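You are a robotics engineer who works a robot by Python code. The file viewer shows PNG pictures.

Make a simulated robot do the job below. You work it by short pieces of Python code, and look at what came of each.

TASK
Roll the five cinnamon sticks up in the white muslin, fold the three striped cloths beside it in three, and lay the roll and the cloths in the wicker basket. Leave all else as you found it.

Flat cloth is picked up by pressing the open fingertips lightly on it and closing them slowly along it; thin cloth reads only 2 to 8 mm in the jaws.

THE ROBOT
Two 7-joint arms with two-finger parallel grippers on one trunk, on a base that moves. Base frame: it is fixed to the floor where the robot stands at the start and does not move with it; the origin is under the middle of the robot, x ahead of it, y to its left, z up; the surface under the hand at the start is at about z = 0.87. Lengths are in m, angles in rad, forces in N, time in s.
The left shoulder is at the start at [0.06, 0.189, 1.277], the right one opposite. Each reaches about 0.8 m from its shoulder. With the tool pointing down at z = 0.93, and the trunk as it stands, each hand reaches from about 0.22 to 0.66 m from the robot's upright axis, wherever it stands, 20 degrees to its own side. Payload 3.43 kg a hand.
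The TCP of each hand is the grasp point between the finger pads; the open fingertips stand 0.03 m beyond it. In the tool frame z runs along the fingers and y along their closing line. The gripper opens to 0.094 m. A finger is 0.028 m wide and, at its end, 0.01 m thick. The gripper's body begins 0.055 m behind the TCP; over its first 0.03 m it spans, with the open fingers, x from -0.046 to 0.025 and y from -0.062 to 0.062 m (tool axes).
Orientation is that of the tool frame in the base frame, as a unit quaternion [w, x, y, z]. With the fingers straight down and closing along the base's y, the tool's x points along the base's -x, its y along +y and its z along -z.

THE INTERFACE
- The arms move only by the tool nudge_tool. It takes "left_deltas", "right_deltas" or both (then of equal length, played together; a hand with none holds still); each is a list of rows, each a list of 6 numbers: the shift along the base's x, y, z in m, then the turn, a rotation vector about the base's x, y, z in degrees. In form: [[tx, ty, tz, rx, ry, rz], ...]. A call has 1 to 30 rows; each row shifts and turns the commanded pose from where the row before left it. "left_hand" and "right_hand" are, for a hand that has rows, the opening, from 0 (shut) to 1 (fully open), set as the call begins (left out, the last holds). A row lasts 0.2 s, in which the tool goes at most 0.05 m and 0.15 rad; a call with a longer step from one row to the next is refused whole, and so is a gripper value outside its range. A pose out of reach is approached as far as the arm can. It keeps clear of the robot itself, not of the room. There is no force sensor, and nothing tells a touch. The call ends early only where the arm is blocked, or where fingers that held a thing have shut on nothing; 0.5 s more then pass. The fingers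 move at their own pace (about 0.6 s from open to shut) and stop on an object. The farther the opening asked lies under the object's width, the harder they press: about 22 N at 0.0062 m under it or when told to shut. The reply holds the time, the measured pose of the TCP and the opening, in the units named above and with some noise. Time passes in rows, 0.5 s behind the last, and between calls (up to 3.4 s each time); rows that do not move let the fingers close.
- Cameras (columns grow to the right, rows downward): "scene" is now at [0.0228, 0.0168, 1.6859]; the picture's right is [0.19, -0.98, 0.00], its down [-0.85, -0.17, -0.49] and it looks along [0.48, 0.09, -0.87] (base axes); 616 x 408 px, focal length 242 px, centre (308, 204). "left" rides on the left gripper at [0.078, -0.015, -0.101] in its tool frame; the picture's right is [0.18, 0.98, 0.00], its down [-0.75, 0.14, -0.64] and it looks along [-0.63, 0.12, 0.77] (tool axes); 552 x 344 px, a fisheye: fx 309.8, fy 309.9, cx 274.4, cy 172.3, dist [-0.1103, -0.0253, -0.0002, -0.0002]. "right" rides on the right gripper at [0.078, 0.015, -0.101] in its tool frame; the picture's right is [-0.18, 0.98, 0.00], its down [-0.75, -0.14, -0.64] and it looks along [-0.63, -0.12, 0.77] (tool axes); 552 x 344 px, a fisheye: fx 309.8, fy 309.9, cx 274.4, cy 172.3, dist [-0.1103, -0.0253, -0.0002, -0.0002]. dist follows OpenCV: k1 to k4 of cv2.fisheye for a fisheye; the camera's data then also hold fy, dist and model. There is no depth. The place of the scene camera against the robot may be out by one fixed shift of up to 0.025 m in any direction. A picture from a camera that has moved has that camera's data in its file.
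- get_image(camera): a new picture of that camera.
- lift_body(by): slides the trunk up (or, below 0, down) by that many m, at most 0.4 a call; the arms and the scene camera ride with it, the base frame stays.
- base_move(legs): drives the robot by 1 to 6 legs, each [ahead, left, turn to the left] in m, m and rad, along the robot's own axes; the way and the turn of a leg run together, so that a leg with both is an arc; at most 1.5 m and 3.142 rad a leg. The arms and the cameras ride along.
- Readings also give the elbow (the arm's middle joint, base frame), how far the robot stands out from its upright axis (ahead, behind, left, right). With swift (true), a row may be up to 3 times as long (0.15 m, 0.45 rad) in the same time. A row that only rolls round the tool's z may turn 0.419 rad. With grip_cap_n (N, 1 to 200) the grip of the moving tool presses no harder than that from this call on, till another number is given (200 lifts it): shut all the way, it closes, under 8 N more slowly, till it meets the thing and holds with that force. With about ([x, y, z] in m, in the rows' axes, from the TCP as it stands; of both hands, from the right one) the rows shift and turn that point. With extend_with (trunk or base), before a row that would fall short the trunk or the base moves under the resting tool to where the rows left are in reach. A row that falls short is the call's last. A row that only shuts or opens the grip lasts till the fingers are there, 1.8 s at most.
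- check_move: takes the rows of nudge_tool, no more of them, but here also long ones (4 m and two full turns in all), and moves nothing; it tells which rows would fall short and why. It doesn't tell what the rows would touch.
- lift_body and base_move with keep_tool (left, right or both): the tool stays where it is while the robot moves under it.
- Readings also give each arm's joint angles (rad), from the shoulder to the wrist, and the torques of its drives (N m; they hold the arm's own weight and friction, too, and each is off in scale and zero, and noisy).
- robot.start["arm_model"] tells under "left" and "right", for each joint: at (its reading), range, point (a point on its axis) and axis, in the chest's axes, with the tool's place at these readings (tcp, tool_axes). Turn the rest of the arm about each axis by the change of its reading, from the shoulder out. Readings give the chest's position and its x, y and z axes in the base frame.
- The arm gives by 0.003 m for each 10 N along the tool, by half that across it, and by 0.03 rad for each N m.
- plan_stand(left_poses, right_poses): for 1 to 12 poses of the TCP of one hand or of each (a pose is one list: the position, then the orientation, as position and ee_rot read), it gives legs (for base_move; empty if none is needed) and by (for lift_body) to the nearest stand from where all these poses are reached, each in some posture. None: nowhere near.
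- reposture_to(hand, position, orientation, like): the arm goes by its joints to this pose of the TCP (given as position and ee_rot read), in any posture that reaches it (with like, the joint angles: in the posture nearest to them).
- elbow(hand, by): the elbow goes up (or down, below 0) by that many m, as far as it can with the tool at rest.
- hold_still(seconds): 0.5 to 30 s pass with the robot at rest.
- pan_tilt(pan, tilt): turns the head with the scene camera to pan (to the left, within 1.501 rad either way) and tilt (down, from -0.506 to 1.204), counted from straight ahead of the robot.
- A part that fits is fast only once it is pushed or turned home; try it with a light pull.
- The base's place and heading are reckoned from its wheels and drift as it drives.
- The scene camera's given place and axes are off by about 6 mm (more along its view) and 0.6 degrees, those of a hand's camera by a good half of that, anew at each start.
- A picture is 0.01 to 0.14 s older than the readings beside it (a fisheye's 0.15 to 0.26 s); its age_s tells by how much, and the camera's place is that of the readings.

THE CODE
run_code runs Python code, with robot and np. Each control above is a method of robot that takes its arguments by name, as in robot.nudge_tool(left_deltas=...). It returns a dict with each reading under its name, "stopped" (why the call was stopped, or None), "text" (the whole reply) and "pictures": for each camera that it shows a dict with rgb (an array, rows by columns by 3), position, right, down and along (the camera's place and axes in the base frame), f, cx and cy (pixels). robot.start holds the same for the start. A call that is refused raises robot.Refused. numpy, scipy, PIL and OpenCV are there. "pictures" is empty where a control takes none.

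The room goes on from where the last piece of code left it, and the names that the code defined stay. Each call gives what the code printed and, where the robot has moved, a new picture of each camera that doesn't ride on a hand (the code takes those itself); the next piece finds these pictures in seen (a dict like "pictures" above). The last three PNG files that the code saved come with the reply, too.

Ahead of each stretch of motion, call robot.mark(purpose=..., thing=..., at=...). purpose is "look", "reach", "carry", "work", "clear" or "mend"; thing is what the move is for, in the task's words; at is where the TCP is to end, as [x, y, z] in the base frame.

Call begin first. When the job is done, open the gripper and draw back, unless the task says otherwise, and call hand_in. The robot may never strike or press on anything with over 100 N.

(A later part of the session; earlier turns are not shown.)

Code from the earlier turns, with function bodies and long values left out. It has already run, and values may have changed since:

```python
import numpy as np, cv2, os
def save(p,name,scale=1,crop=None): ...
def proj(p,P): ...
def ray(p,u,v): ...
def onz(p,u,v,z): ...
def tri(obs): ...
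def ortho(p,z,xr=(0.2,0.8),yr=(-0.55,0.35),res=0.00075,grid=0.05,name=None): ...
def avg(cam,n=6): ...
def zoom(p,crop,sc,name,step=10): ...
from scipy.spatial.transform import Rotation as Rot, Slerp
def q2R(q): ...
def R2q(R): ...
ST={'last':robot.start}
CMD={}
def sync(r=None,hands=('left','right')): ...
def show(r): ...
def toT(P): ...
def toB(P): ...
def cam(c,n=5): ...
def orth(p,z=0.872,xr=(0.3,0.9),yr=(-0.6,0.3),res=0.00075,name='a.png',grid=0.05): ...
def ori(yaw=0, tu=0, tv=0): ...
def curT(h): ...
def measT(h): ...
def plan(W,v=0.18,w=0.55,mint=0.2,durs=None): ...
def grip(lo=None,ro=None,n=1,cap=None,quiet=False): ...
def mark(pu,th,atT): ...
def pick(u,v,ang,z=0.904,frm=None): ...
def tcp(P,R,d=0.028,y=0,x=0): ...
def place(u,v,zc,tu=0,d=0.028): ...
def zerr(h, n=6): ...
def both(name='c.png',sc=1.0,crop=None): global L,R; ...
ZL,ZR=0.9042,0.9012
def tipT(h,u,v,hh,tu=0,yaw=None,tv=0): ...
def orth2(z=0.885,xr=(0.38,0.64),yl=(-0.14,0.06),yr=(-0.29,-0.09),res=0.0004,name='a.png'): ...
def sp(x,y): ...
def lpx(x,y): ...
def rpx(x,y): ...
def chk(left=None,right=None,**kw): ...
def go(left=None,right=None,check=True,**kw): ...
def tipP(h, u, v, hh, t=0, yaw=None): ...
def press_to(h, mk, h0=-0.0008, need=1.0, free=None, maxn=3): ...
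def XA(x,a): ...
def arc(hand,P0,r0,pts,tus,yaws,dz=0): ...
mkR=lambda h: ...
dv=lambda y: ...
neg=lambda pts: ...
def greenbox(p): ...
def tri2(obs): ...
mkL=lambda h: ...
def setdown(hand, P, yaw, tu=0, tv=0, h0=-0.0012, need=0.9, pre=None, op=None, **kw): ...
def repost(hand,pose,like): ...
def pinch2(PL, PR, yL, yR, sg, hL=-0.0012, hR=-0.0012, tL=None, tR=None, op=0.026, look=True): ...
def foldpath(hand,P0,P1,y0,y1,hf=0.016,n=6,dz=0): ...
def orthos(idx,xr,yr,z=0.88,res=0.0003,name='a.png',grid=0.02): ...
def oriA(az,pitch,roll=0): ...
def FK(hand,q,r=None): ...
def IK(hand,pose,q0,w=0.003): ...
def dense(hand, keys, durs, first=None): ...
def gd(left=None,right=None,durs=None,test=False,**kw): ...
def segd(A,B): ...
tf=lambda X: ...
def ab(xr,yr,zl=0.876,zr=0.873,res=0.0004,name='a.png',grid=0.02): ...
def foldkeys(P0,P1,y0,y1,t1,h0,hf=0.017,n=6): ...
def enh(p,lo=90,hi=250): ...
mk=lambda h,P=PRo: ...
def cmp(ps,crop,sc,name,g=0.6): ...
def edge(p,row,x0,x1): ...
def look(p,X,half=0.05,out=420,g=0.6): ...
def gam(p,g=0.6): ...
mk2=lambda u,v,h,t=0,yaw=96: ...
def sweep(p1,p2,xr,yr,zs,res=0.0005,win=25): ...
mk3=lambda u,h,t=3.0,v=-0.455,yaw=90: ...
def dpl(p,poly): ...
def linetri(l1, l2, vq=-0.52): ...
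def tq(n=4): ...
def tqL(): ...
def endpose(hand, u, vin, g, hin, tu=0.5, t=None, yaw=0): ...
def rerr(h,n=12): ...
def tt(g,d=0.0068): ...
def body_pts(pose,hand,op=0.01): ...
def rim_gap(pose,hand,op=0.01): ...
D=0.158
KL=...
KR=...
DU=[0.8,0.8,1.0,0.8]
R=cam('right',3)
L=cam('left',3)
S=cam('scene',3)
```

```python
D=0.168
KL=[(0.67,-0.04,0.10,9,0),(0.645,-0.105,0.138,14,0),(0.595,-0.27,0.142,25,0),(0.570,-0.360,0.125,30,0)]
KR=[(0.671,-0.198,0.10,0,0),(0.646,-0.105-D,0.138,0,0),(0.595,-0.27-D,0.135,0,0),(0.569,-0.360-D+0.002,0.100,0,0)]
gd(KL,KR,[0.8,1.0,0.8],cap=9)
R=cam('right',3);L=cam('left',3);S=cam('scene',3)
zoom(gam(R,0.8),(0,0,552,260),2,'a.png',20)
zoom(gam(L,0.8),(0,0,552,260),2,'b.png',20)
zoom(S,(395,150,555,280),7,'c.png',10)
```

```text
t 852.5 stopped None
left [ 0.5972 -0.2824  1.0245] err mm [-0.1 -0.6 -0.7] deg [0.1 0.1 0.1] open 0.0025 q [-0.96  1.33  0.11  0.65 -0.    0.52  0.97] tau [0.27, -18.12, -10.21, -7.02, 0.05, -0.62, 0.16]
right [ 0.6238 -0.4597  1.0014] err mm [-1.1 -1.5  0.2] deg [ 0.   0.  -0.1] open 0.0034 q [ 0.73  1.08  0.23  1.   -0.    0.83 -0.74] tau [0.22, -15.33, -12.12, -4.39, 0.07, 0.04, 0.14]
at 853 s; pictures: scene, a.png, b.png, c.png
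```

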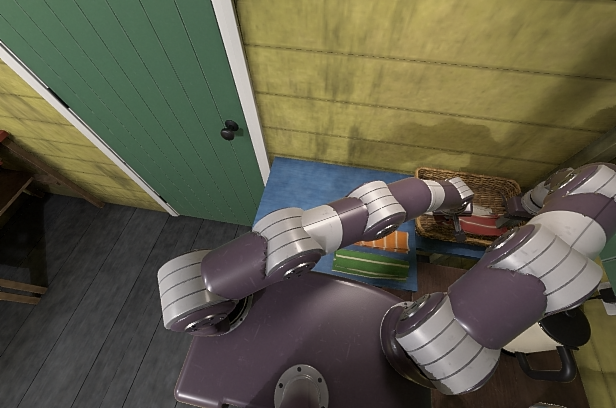

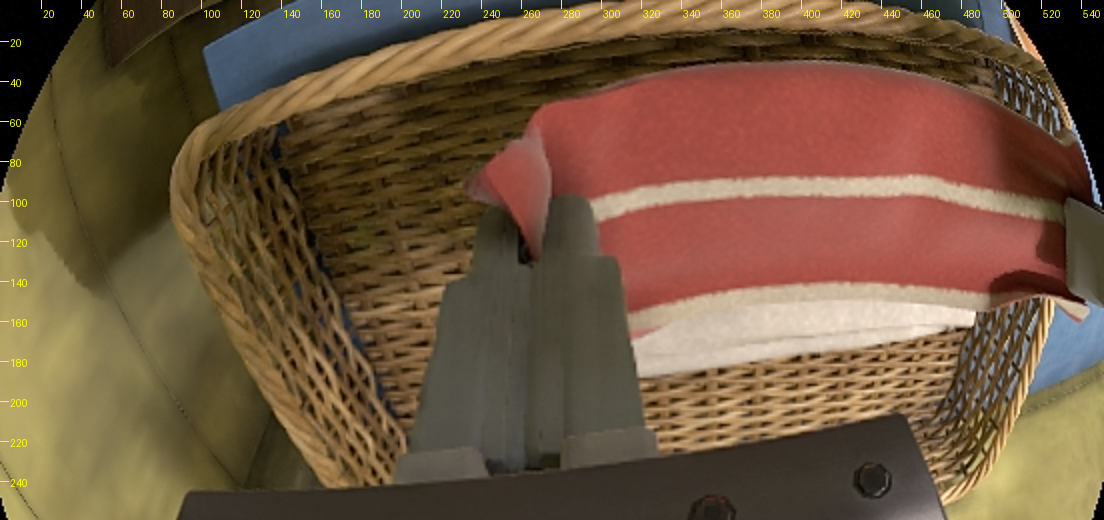

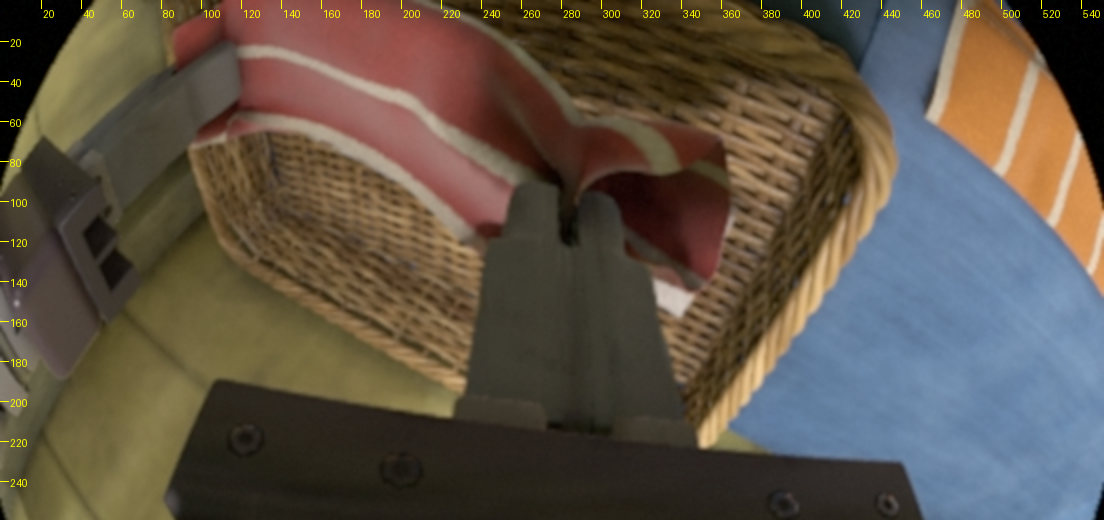

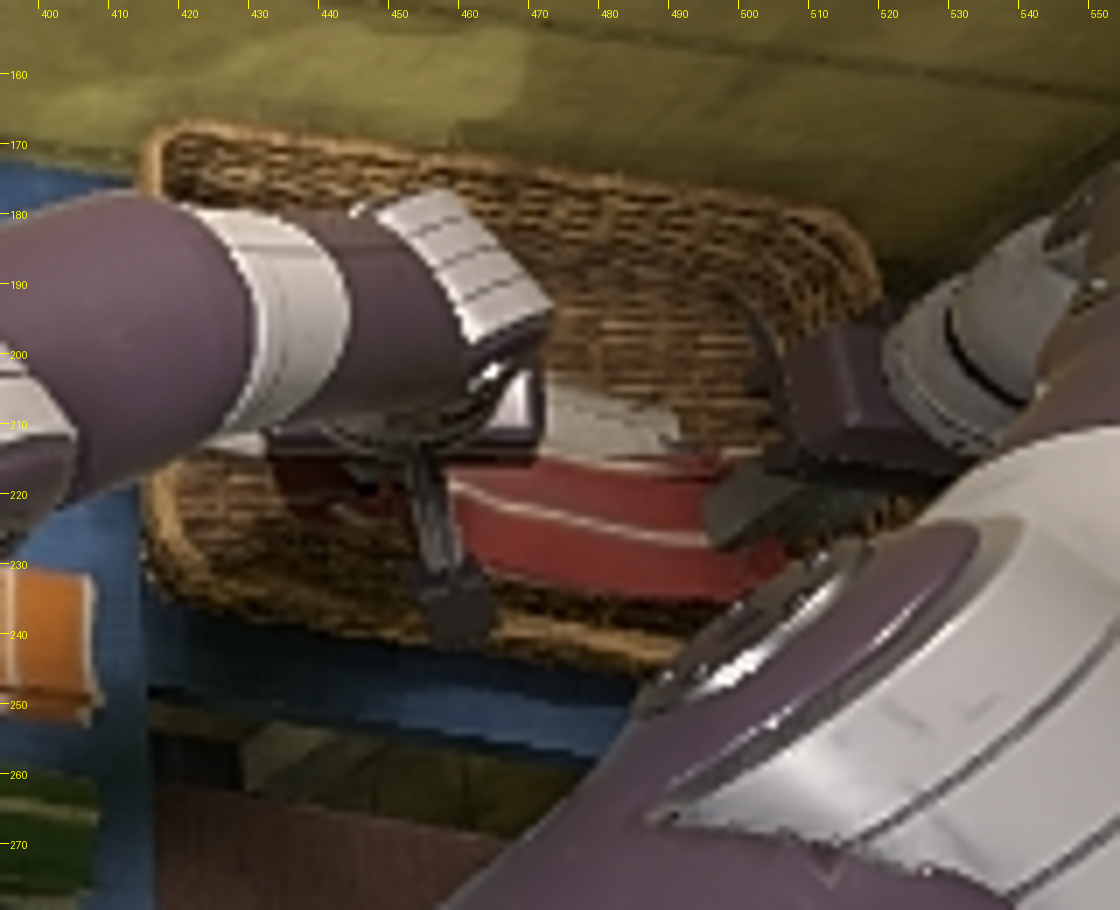

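```python
print('stripe kink',tri([(R,458,91),(L,205,50)]))
for z in (0.94,0.95,0.96):
    print(z,'near',onz(R,400,30,z).round(3),'far',onz(R,420,150,z+0.005).round(3),'rim',onz(R,400,14,0.943).round(3),'tail',onz(L,360,68,z+0.01).round(3),onz(L,355,138,z+0.01).round(3))
```

```text
stripe kink (array([ 0.5612393, -0.4224796,  0.9713413]), array([0.0005, 0.0005]))
0.94 near [ 0.534 -0.447  0.94 ] far [ 0.62  -0.433  0.945] rim [ 0.523 -0.447  0.943] tail [ 0.549 -0.334  0.95 ] [ 0.601 -0.32   0.95 ]
0.95 near [ 0.531 -0.451  0.95 ] far [ 0.612 -0.438  0.955] rim [ 0.523 -0.447  0.943] tail [ 0.542 -0.333  0.96 ] [ 0.591 -0.32   0.96 ]
0.96 near [ 0.529 -0.455  0.96 ] far [ 0.603 -0.443  0.965] rim [ 0.523 -0.447  0.943] tail [ 0.536 -0.333  0.97 ] [ 0.581 -0.321  0.97 ]
at 853 s; pictures: none, as the robot has not moved
```

```python
KL=[(0.570,-0.360,0.125,30,0),(0.571,-0.359,0.075,30.5,0),(0.571,-0.358,0.040,30.5,0)]
KR=[(0.569,-0.526,0.100,0,0),(0.572,-0.527,0.048,0,0),(0.572,-0.527,0.016,0,0)]
print([round(rim_gap(p,'left',0.02)*1000) for p in dense('left',KL,[0.6,0.8])])
gd(KL,KR,[0.6,0.8],cap=9)
R=cam('right',3);L=cam('left',3);S=cam('scene',3)
zoom(gam(R,0.7),(100,0,552,230),2,'a.png',20)
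zoom(gam(L,0.7),(50,0,500,230),2,'b.png',20)
print(zerr('left',1),zerr('right',1))
```

```text
[41, 33, 28, 23, 18, 14, 12]
t 854.4 stopped None
left [ 0.5988 -0.2812  0.9397] err mm [ 0.9 -1.6 -0.3] deg [-0.   0.2  0.1] open 0.0025 q [-0.96  1.64 -0.02  0.48  0.01  0.51  0.96] tau [-0.7, -17.78, -10.37, -7.01, -0.07, -0.42, 0.23]
right [ 0.6266 -0.4599  0.9174] err mm [-1.4 -1.   0.2] deg [ 0.   0.  -0.1] open 0.0034 q [ 0.73  1.3   0.21  0.85 -0.    0.77 -0.73] tau [0.16, -15.39, -11.74, -4.36, 0.07, 0.09, 0.13]
[-0.2 -0.9 -0.6] [ 0.4 -0.4  1. ]
at 854 s; pictures: scene, a.png, b.png
```

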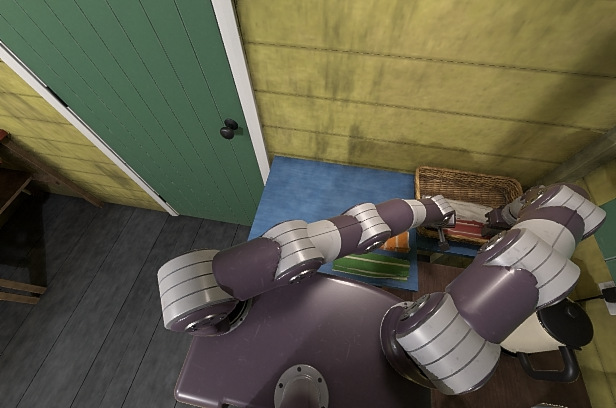

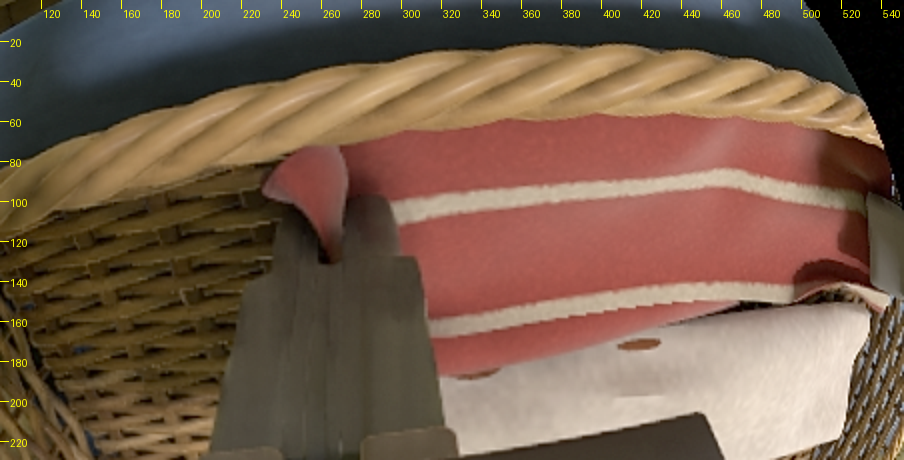

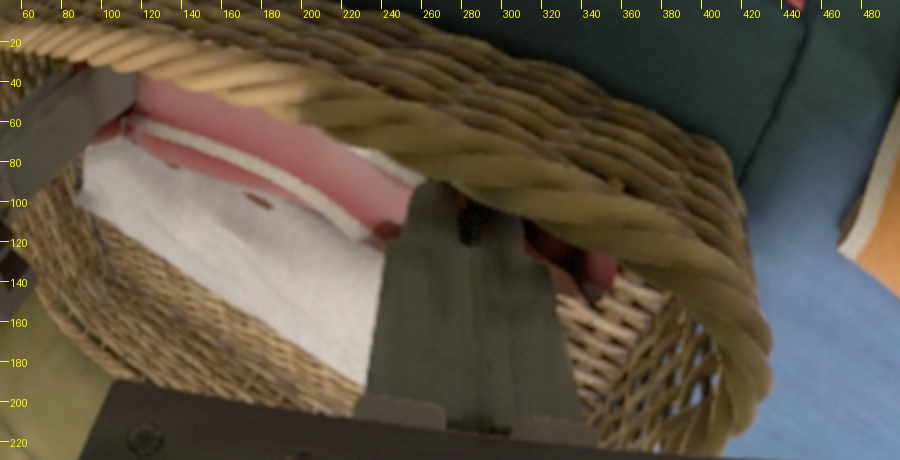

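```python
mark('clear','red striped cloth',(0.572,-0.59,ZR+0.06))
gd(None,[(0.572,-0.527,0.016,0,0),(0.572,-0.536,0.017,0,0),(0.572,-0.572,0.021,0,0),(0.572,-0.59,0.06,0,0)],[0.4,0.8,0.6],ro=0.024,cap=20)
R=cam('right',3)
zoom(gam(R,0.7),(100,0,552,230),2,'a.png',20)
```

```text
CHECK (9 rows): right hand would fall short: row 7, 8 (row 7: joint 6 at its end (1 is at the shoulder); short by 0.005 m and 0.0 rad; no clear posture reaches the last pose from here; it does with the base 0.1 m ahead and 0.0 to the left; it does with the tool turned by [-0.262, -0.035, 0.0] rad about the base axes; with extend_with the robot looks for a place from which the rows are in reach)
Traceback (most recent call last):
  File "code350", line 2, in <module>
    gd(None,[(0.572,-0.527,0.016,0,0),(0.572,-0.536,0.017,0,0),(0.572,-0.572,0.021,0,0),(0.572,-0.59,0.06,0,0)],[0.4,0.8,0.6],ro=0.024,cap=20)
    ~~^^^^^^^^^^^^^^^^^^^^^^^^^^^^^^^^^^^^^^^^^^^^^^^^^^^^^^^^^^^^^^^^^^^^^^^^^^^^^^^^^^^^^^^^^^^^^^^^^^^^^^^^^^^^^^^^^^^^^^^^^^^^^^^^^^^^^^^^
  File "code163", line 17, in gd
    return go(left=wl,right=wr,durs=[0.2]*n,**kw)
  File "code37", line 25, in go
    if not chk(left,right,**kw): raise RuntimeError('not in reach, nothing moved')
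                                 ^^^^^^^^^^^^^^^^^^^^^^^^^^^^^^^^^^^^^^^^^^^^^^^^^
RuntimeError: not in reach, nothing moved
at 854 s; pictures: scene
```

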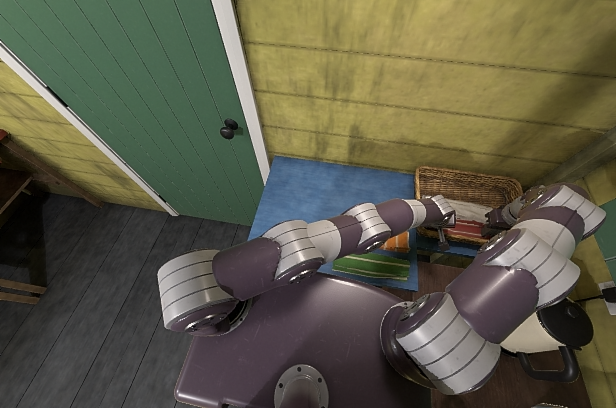

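```python
gd(None,[(0.572,-0.527,0.016,0,0),(0.572,-0.536,0.017,1,0),(0.572,-0.572,0.021,6,0),(0.572,-0.588,0.06,8,0)],[0.4,0.8,0.6],ro=0.024,cap=20)
R=cam('right',3)
zoom(gam(R,0.7),(100,0,552,230),2,'a.png',20)
```

```text
STOPPED clock: 857.0
left_position: [0.598, -0.2811, 0.9388]
left_ee_rot: [0.159, -0.057, 0.964, -0.207]
left_opening: 0.0025
left_joint angles: [-0.96, 1.641, -0.019, 0.482, 0.003, 0.508, 0.967]
left_joint torques: [0.6, -17.89, -10.0, -6.74, 0.03, -0.61, 0.16]
left_elbow: [0.3629, -0.011, 1.2252]
right_position: [0.636, -0.4745, 0.9173]
right_ee_rot: [0.031, -0.061, 0.997, -0.029]
right_opening: 0.0245
right_joint angles: [0.74, 1.297, 0.229, 0.845, -0.007, 0.684, -0.75]
right_joint torques: [0.76, -15.13, -11.79, -4.17, 0.01, -0.03, 0.11]
right_elbow: [0.448, -0.335, 1.294]
right joints allow a turn about the tool's z of: [3.665, -2.269]
trunk travel left (down, up): [-0.85, 0.14]
robot x, y, heading: [0.1165, 0.0322, 0.108]
stands out: [0.51, 0.25, 0.28, 0.6]
chest position: [0.1193, 0.0296, 1.2777]
chest axes: [[0.9944, 0.1058, -0.0022], [-0.1058, 0.9944, 0.0022], [0.0024, -0.0019, 1.0]]
head pan, tilt: [0.19, 1.054]
stopped in row 7 (right hand): the arm was blocked; the commanded pose is now the measured one
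t 857.0 stopped stopped in row 7 (right hand): the arm was blocked; the commanded pose is now the measured one
left [ 0.598  -0.2811  0.9388] err mm [ 0.1 -1.5 -1.2] deg [0.1 0.3 0.2] open 0.0025 q [-0.96  1.64 -0.02  0.48  0.    0.51  0.97] tau [0.6, -17.89, -10.0, -6.74, 0.03, -0.61, 0.16]
right [ 0.636  -0.4745  0.9173] err mm [  4.3  42.3 -43.6] deg [2.  2.4 0.5] open 0.0245 q [ 0.74  1.3   0.23  0.84 -0.01  0.68 -0.75] tau [0.76, -15.13, -11.79, -4.17, 0.01, -0.03, 0.11]
at 857 s; pictures: scene, a.png
```

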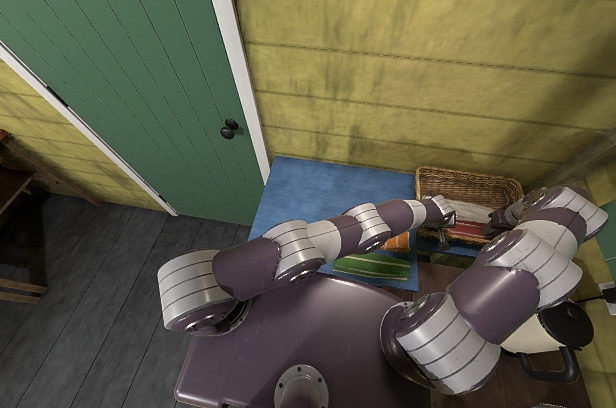

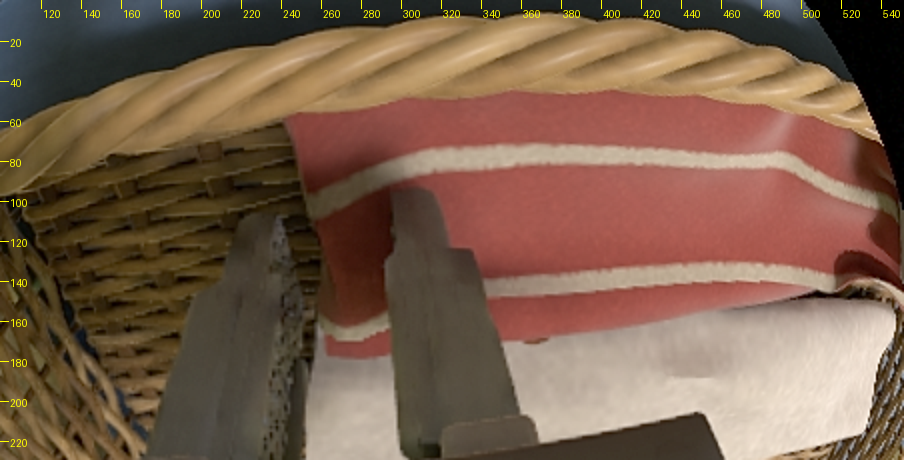

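```python
S=cam('scene',4);R=cam('right',3);L=cam('left',3)
zoom(gam(S,0.7),(380,100,616,400),4,'a.png',20)
both('b.png',1.3)
print(toT(np.array(ST['last']['right_position'])), CMD['right'][0])
am=robot.start['arm_model']['right']
print([j['range'] for j in am['joints']] if 'joints' in am else am)
```

```text
[ 0.57819678 -0.54344709  0.9173    ] [ 0.636  -0.4745  0.9173]
{'at': [-0.47647, 0.46757, 0.48433, 1.94185, -0.00559, 0.25464, 0.47508], 'range': [[-2.25147, 2.25147], [-0.31416, 2.70526], [-0.45379, 1.65806], [0.03491, 2.56563], [-2.86234, 2.86234], [-2.00713, 0.95993], [-3.00197, 3.00197]], 'point': [[0.058, -0.1898, -0.0996], [0.0578, -0.1898, 0.0004], [0.1212, -0.1571, 0.1422], [0.2538, -0.0886, 0.2064], [0.3027, -0.0634, 0.1311], [0.3431, -0.0426, -0.0472], [0.3429, -0.0428, -0.1172]], 'axis': [[0.0017, 0.0008, -1.0], [-0.4587, 0.8886, -0.0001], [-0.4587, 0.8886, -0.0001], [-0.4587, 0.8886, -0.0001], [0.2197, 0.1133, -0.969], [-0.4635, 0.8861, -0.0015], [-0.0036, -0.0035, -1.0]], 'slides': [False, False, False, False, False, False, False], 'tcp': [0.3424, -0.0433, -0.2522], 'tool_axes': [[-1.0, -0.007, 0.0036], [-0.007, 1.0, -0.0035], [-0.0036, -0.0035, -1.0]]}
at 857 s; pictures: a.png, b.png
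```

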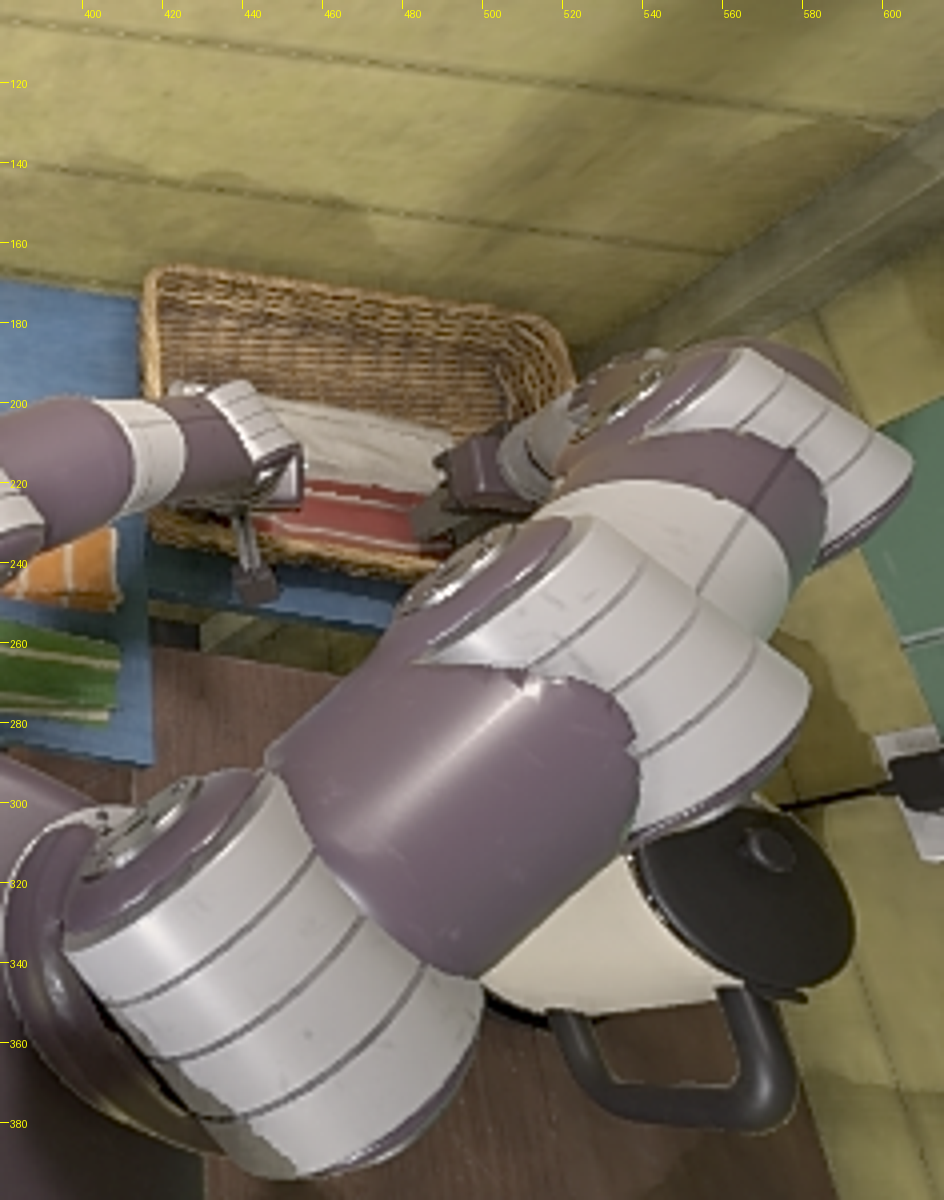

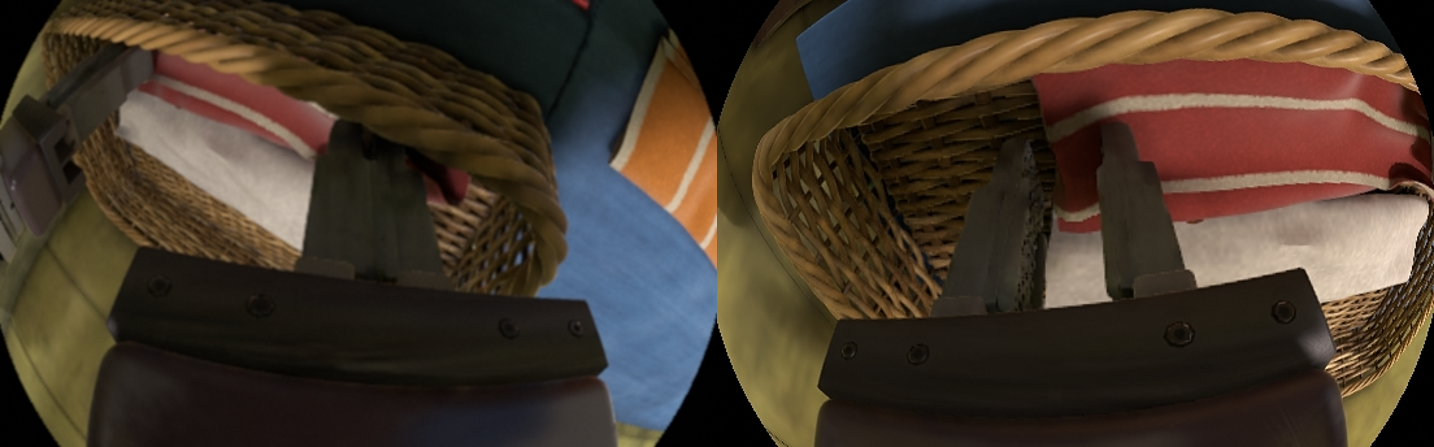

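```python
r=ST['last']
am=robot.start['arm_model']['right']
def joints(hand,r):
    am=robot.start['arm_model'][hand]; q=np.array(r[hand+'_joint angles'])-np.array(am['at'])
    P=np.array(am['point']);A=np.array(am['axis']); M=Rot.identity(); t=np.zeros(3); out=[]
    for i in range(7):
        p=M.apply(P[i])+t; a=M.apply(A[i]); out.append(p)
        Ri=Rot.from_rotvec(a/np.linalg.norm(a)*q[i]); M=Ri*M; t=Ri.apply(t-p)+p
    out.append(M.apply(am['tcp'])+t)
    C=np.array(r['chest axes']); c=np.array(r['chest position'])
    return np.array([toT(c+o@C) for o in out])
J=joints('right',r); print(J.round(3))
print('cam',S['position'])
for nm,px in (('green corner',(583,212)),('green top',(615,200)),('green low',(605,270)),('socket',(600,285)),('lid',(568,324)),('knob',(571,312)),('kettle base',(505,345)),('counter wall',(588,400)),('counter wall2',(574,350)),('post',(525,188)),('post2',(615,135))):
    print(nm,[onz(S,*px,z).round(3)[:2].tolist() for z in (0.87,1.0,1.1,1.2,1.3,1.4)])
```

```text
[[ 0.178 -0.174  1.178]
 [ 0.178 -0.174  1.278]
 [ 0.29  -0.278  1.32 ]
 [ 0.408 -0.387  1.292]
 [ 0.47  -0.445  1.254]
 [ 0.564 -0.532  1.122]
 [ 0.569 -0.536  1.052]
 [ 0.577 -0.544  0.917]]
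cam [0.13035194 0.01514107 1.6869    ]
green corner [[0.74, -0.929], [0.643, -0.779], [0.568, -0.663], [0.493, -0.548], [0.419, -0.432], [0.344, -0.316]]
green top [[0.819, -1.07], [0.71, -0.898], [0.625, -0.765], [0.541, -0.632], [0.457, -0.499], [0.372, -0.366]]
green low [[0.516, -0.921], [0.454, -0.772], [0.407, -0.658], [0.36, -0.543], [0.313, -0.428], [0.266, -0.314]]
socket [[0.46, -0.885], [0.407, -0.742], [0.367, -0.632], [0.327, -0.522], [0.286, -0.411], [0.246, -0.301]]
lid [[0.318, -0.745], [0.288, -0.624], [0.265, -0.531], [0.242, -0.438], [0.219, -0.345], [0.196, -0.252]]
knob [[0.356, -0.766], [0.32, -0.641], [0.292, -0.546], [0.265, -0.45], [0.237, -0.355], [0.209, -0.259]]
kettle base [[0.225, -0.547], [0.21, -0.458], [0.199, -0.389], [0.187, -0.32], [0.175, -0.251], [0.164, -0.182]]
counter wall [[0.133, -0.737], [0.132, -0.617], [0.132, -0.525], [0.132, -0.433], [0.131, -0.341], [0.131, -0.249]]
counter wall2 [[0.249, -0.74], [0.23, -0.62], [0.215, -0.527], [0.201, -0.435], [0.186, -0.342], [0.172, -0.25]]
post [[0.815, -0.741], [0.706, -0.62], [0.622, -0.528], [0.539, -0.435], [0.455, -0.343], [0.371, -0.25]]
post2 [[1.199, -1.219], [1.029, -1.022], [0.898, -0.871], [0.767, -0.72], [0.636, -0.569], [0.506, -0.418]]
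at 857 s; pictures: none, as the robot has not moved
```

```python
mark('clear','red striped cloth',(0.576,-0.542,ZR+0.06))
print(R['position'])
p0=toT(CMD['right'][0])
go(right=[(p0+np.array([0,-0.001,0.015]),None),(p0+np.array([-0.002,0.0,0.05]),None)],durs=[0.4,0.4])
R=cam('right',3);L=cam('left',3)
both('b.png',1.3)
zoom(gam(R,0.6),(150,30,400,230),4,'a.png',20)
```

```text
[ 0.49629137 -0.52294333  1.0134    ]
t 858.5 stopped None
left [ 0.5983 -0.2806  0.9386] err mm [ 0.4 -1.  -1.4] deg [0.1 0.3 0.2] open 0.0025 q [-0.96  1.64 -0.02  0.48  0.01  0.51  0.96] tau [0.13, -17.67, -10.59, -7.38, -0.02, -0.49, 0.14]
right [ 0.6344 -0.4743  0.9673] err mm [0.4 0.4 0. ] deg [-0.1 -0.  -0. ] open 0.0245 q [ 0.74  1.14  0.25  0.95 -0.01  0.71 -0.75] tau [0.25, -15.25, -11.99, -4.58, -0.04, -0.01, 0.13]
at 858 s; pictures: scene, b.png, a.png
```

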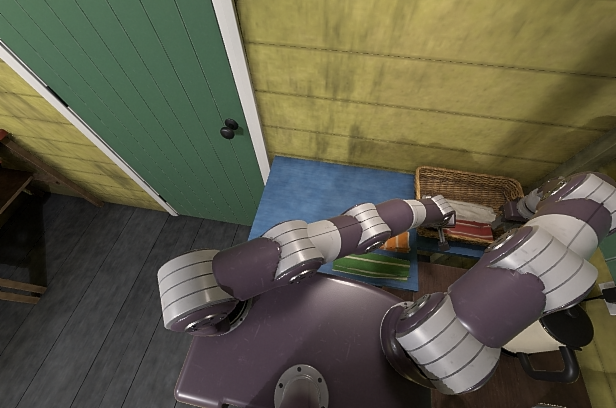

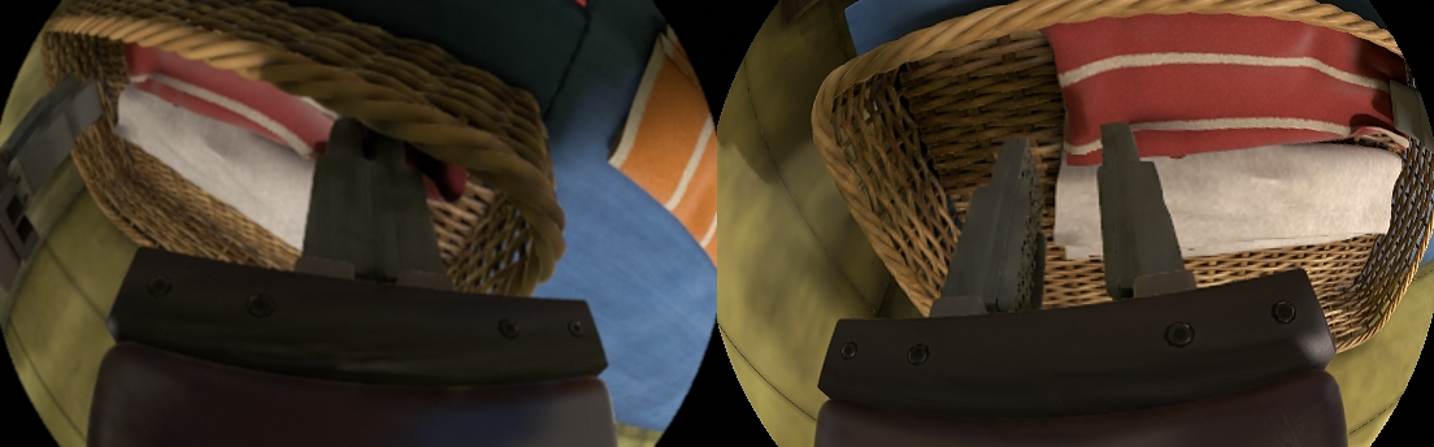

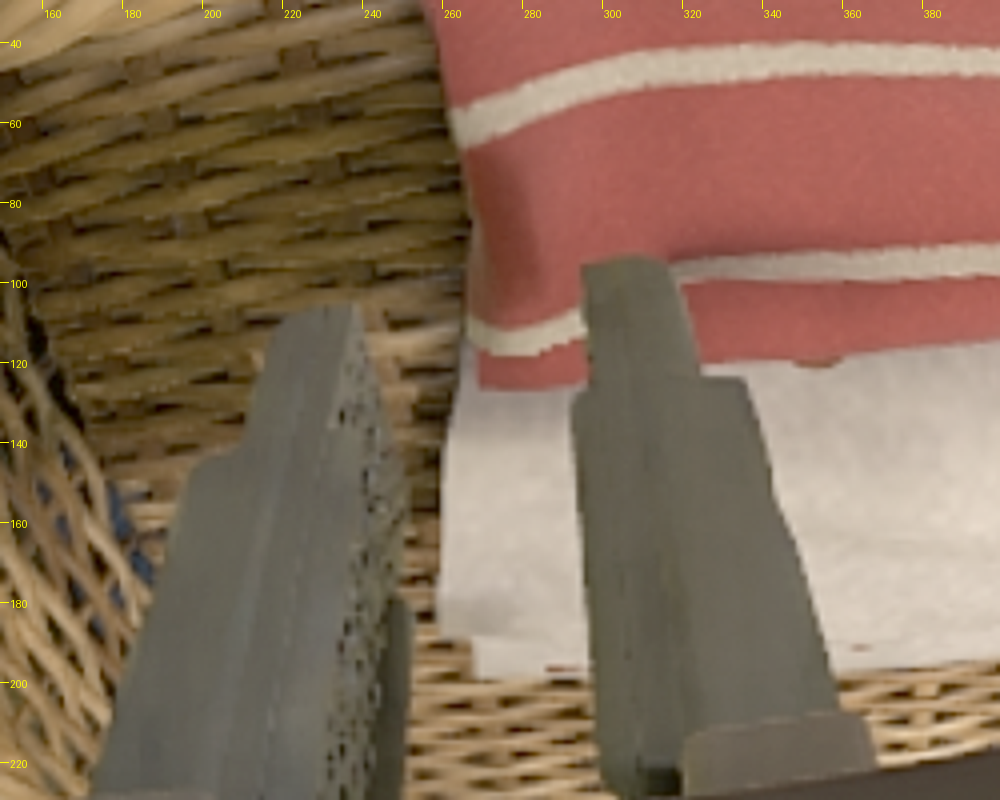

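```python
mark('clear','red striped cloth',(0.55,-0.325,ZL+0.11))
KL=[(0.571,-0.358,0.040,30.5,0),(0.571,-0.358,0.041,30.5,0),(0.562,-0.344,0.075,29,0),(0.55,-0.32,0.115,26,0)]
print([round(rim_gap(p,'left',0.022)*1000) for p in dense('left',KL,[0.4,0.4,0.4])])
gd(KL,None,[0.4,0.4,0.4],lo=0.020,cap=20)
R=cam('right',3);L=cam('left',3);S=cam('scene',3)
both('b.png',1.3)
orth(gam(R,0.7),z=0.885,xr=(0.50,0.72),yr=(-0.64,-0.28),res=0.0004,name='a.png',grid=0.02)
orth(gam(L,0.7),z=0.885,xr=(0.50,0.72),yr=(-0.64,-0.28),res=0.0004,name='c.png',grid=0.02)
```

```text
[11, 11, 13, 16, 19, 29]
t 860.4 stopped None
left [ 0.5734 -0.2464  1.0149] err mm [-0.6 -0.6 -1.3] deg [-0.   0.   0.2] open 0.0196 q [-0.95  1.14  0.2   0.92  0.    0.42  0.96] tau [0.22, -17.02, -10.34, -6.76, -0.05, -0.4, 0.18]
right [ 0.6345 -0.4742  0.967 ] err mm [ 0.5  0.5 -0.3] deg [0. 0. 0.] open 0.0245 q [ 0.74  1.15  0.25  0.95 -0.01  0.71 -0.75] tau [0.53, -15.49, -11.41, -4.03, -0.03, -0.09, 0.15]
at 860 s; pictures: scene, b.png, a.png, c.png
```

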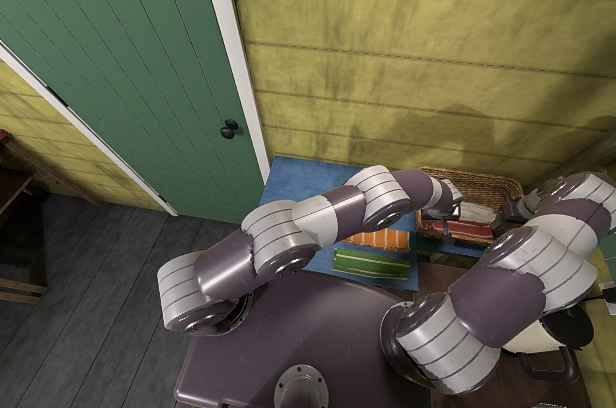

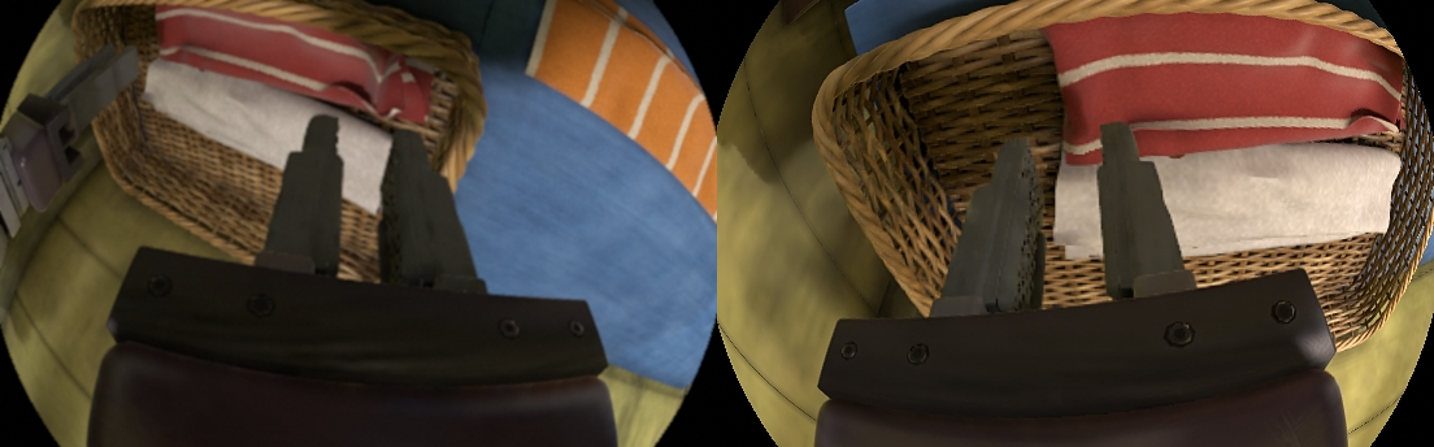

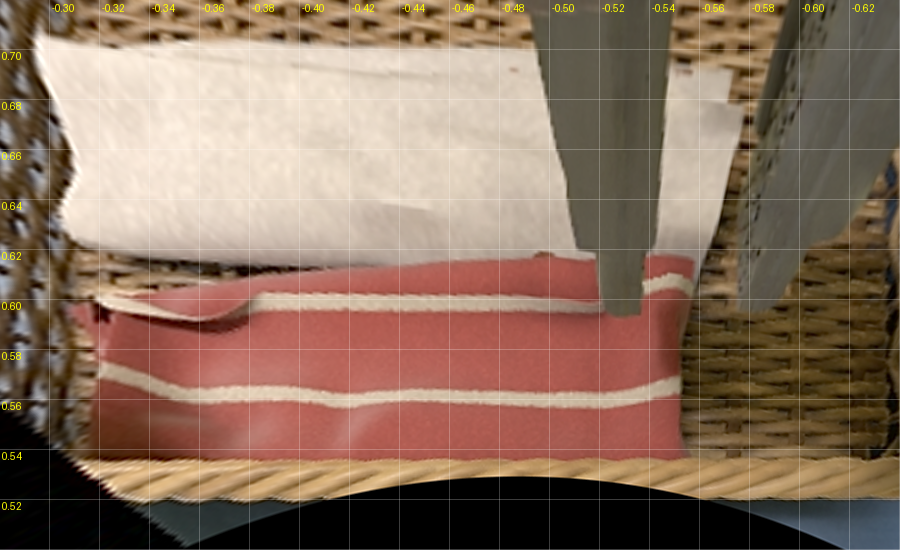

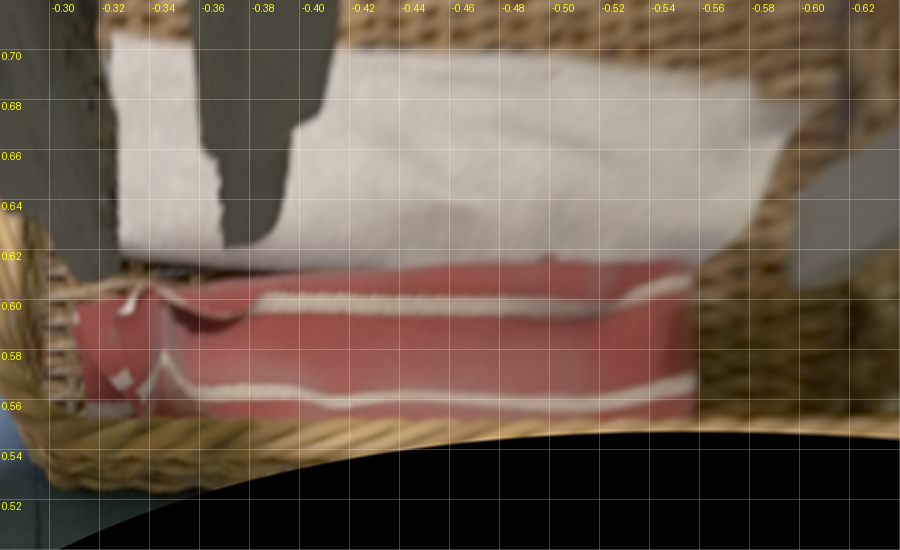

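```python
L=cam('left',8);R=cam('right',8)
zoom(gam(L,0.6),(230,20,370,130),7,'a.png',10)
zoom(gam(R,0.6),(440,20,552,130),8,'b.png',10)
```

```text
at 860 s; pictures: a.png, b.png
```

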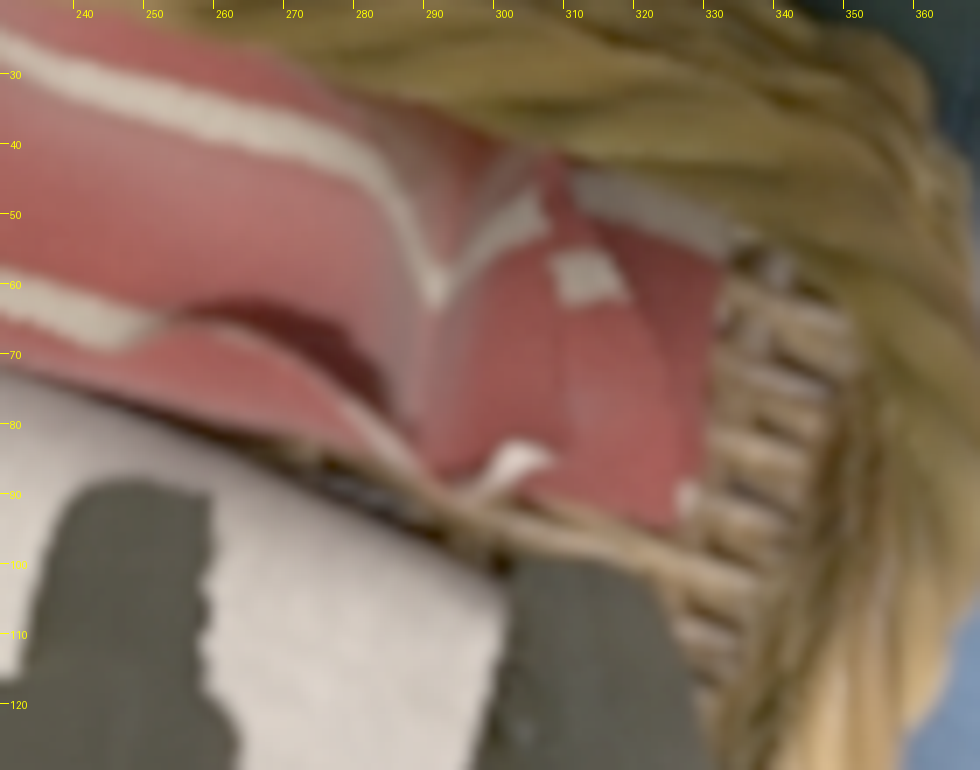

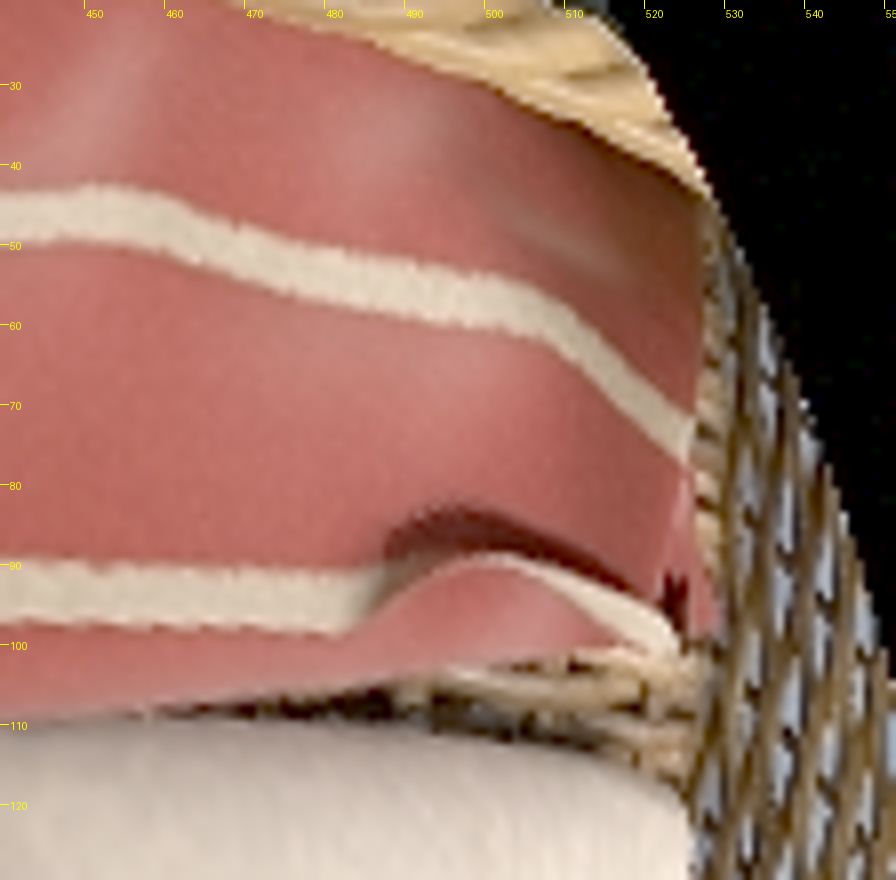

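```python
mark('reach','orange striped cloth',(0.497,-0.25,ZR+0.002))
KL=[(0.55,-0.32,0.115,26,0),(0.53,-0.24,0.118,18,0),(0.502,-0.085,0.085,3,0),(0.499,-0.046,0.055,0,0),(0.499,-0.046,0.022,0,0)]
KR=[(0.578,-0.545,0.066,4.9,0),(0.565,-0.50,0.112,2,0),(0.515,-0.315,0.115,0,0),(0.495,-0.25,0.085,0,0),(0.495,-0.248,0.028,0,0)]
DU=[0.6,1.0,0.6,0.6]
for hnd,K in (('left',KL),('right',KR)):
    print(hnd,[round(rim_gap(p,hnd,0.049)*1000) for p in dense(hnd,K,DU)])
print(round(rim_gap(tipP('right',0.495,-0.25,-0.001,0,0),'right',0.049)*1000))
gd(KL,KR,DU,lo=0.047,ro=0.047,cap=20)
R=cam('right',3);L=cam('left',3);S=cam('scene',3)
orth(gam(L,0.8),z=0.876,xr=(0.43,0.57),yr=(-0.12,0.02),res=0.0002,name='a.png',grid=0.01)
orth(gam(R,0.8),z=0.873,xr=(0.43,0.57),yr=(-0.32,-0.18),res=0.0002,name='b.png',grid=0.01)
zoom(S,(395,150,555,280),7,'c.png',10)
```

```text
left [33, 48, 50, 64, 88, 116, 143, 164, 179, 190, 191, 187, 184, 182]
right [35, 40, 45, 42, 39, 38, 39, 39, 34, 23, 12, 4, 3, 2]
2
t 864.2 stopped None
left [0.5003 0.0105 0.9259] err mm [-0.7 -0.3 -0.3] deg [-0.   0.2  0.3] open 0.0466 q [-0.66  0.87  0.51  1.43  0.    0.33  0.67] tau [0.1, -13.73, -7.44, -3.81, -0.05, 0.06, 0.2]
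right [ 0.5207 -0.1899  0.9302] err mm [0.8 0.5 1. ] deg [-0.2 -0.   0.2] open 0.0473 q [ 0.22  0.66  0.72  1.66 -0.04  0.11 -0.2 ] tau [0.48, -10.74, -8.67, -1.2, -0.03, 0.1, 0.19]
at 864 s; pictures: scene, a.png, b.png, c.png
```

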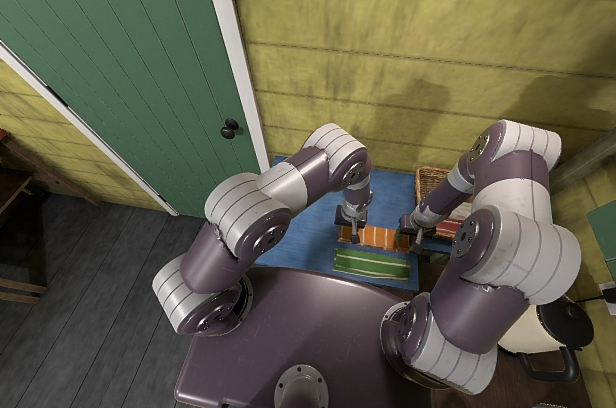

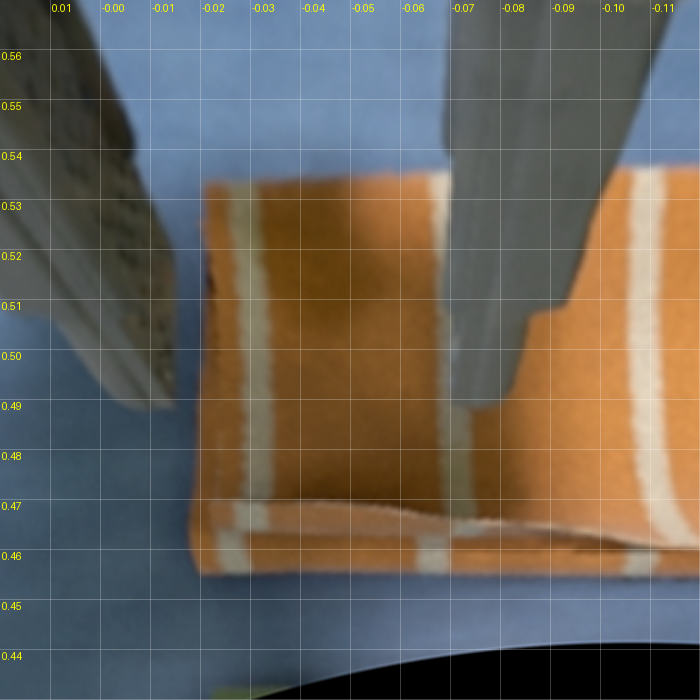

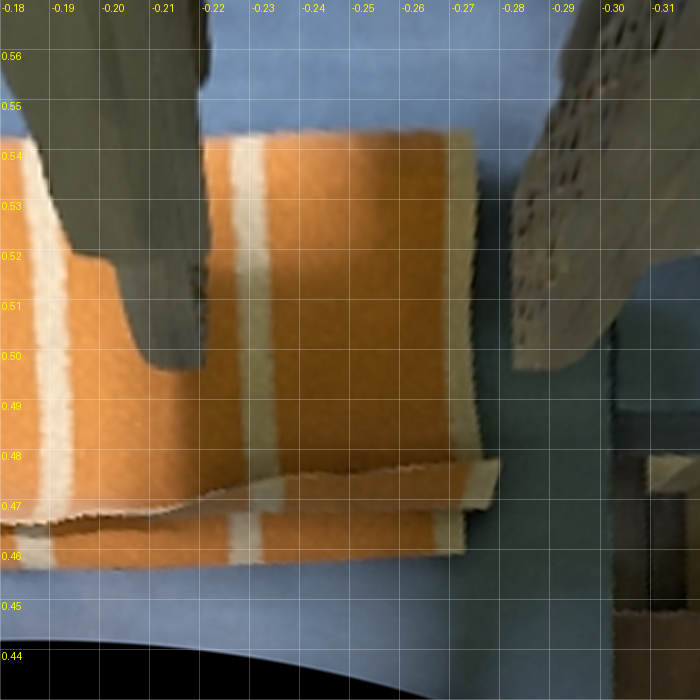

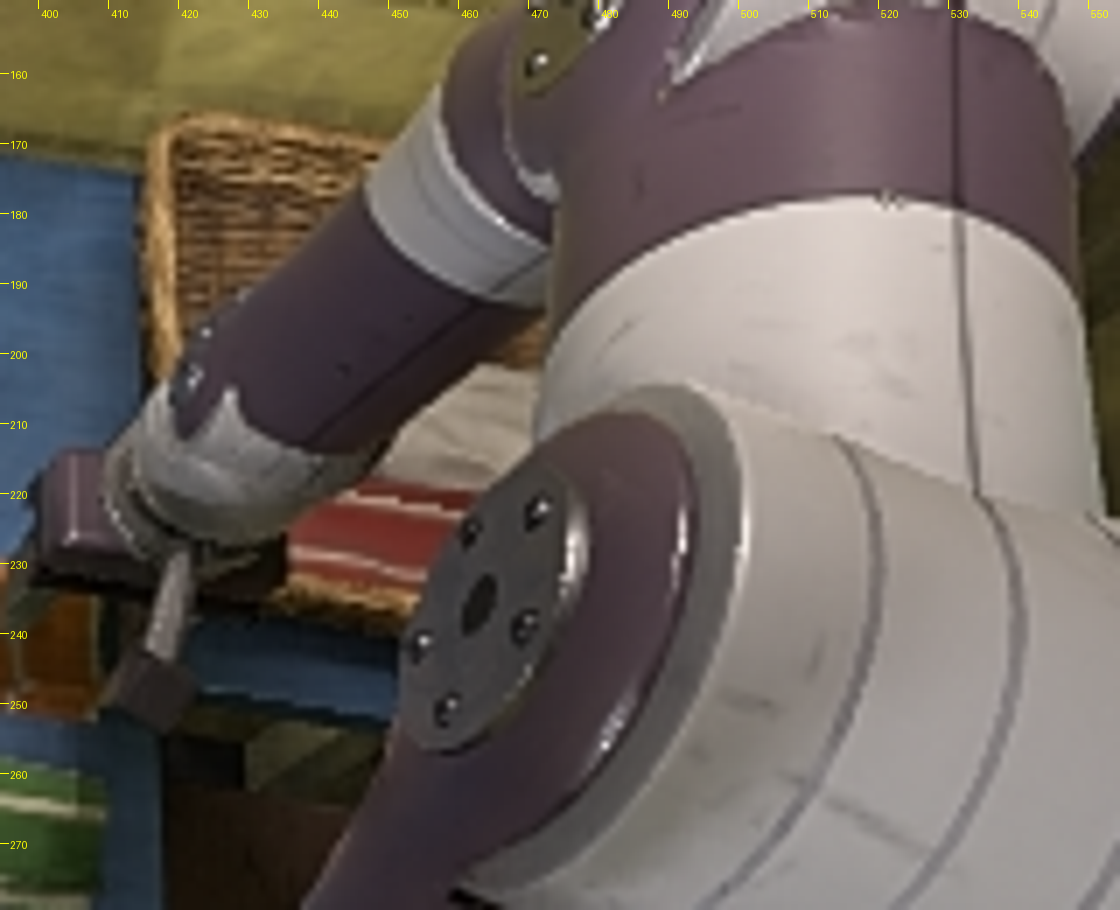

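```python
zoom(gam(R,0.5),(0,0,552,344),2,'a.png',20)
orth(gam(R,0.5),z=0.941,xr=(0.46,0.58),yr=(-0.36,-0.22),res=0.0002,name='b.png',grid=0.01)
zoom(gam(L,0.6),(0,0,552,344),2,'c.png',20)
```

```text
at 864 s; pictures: a.png, b.png, c.png
```

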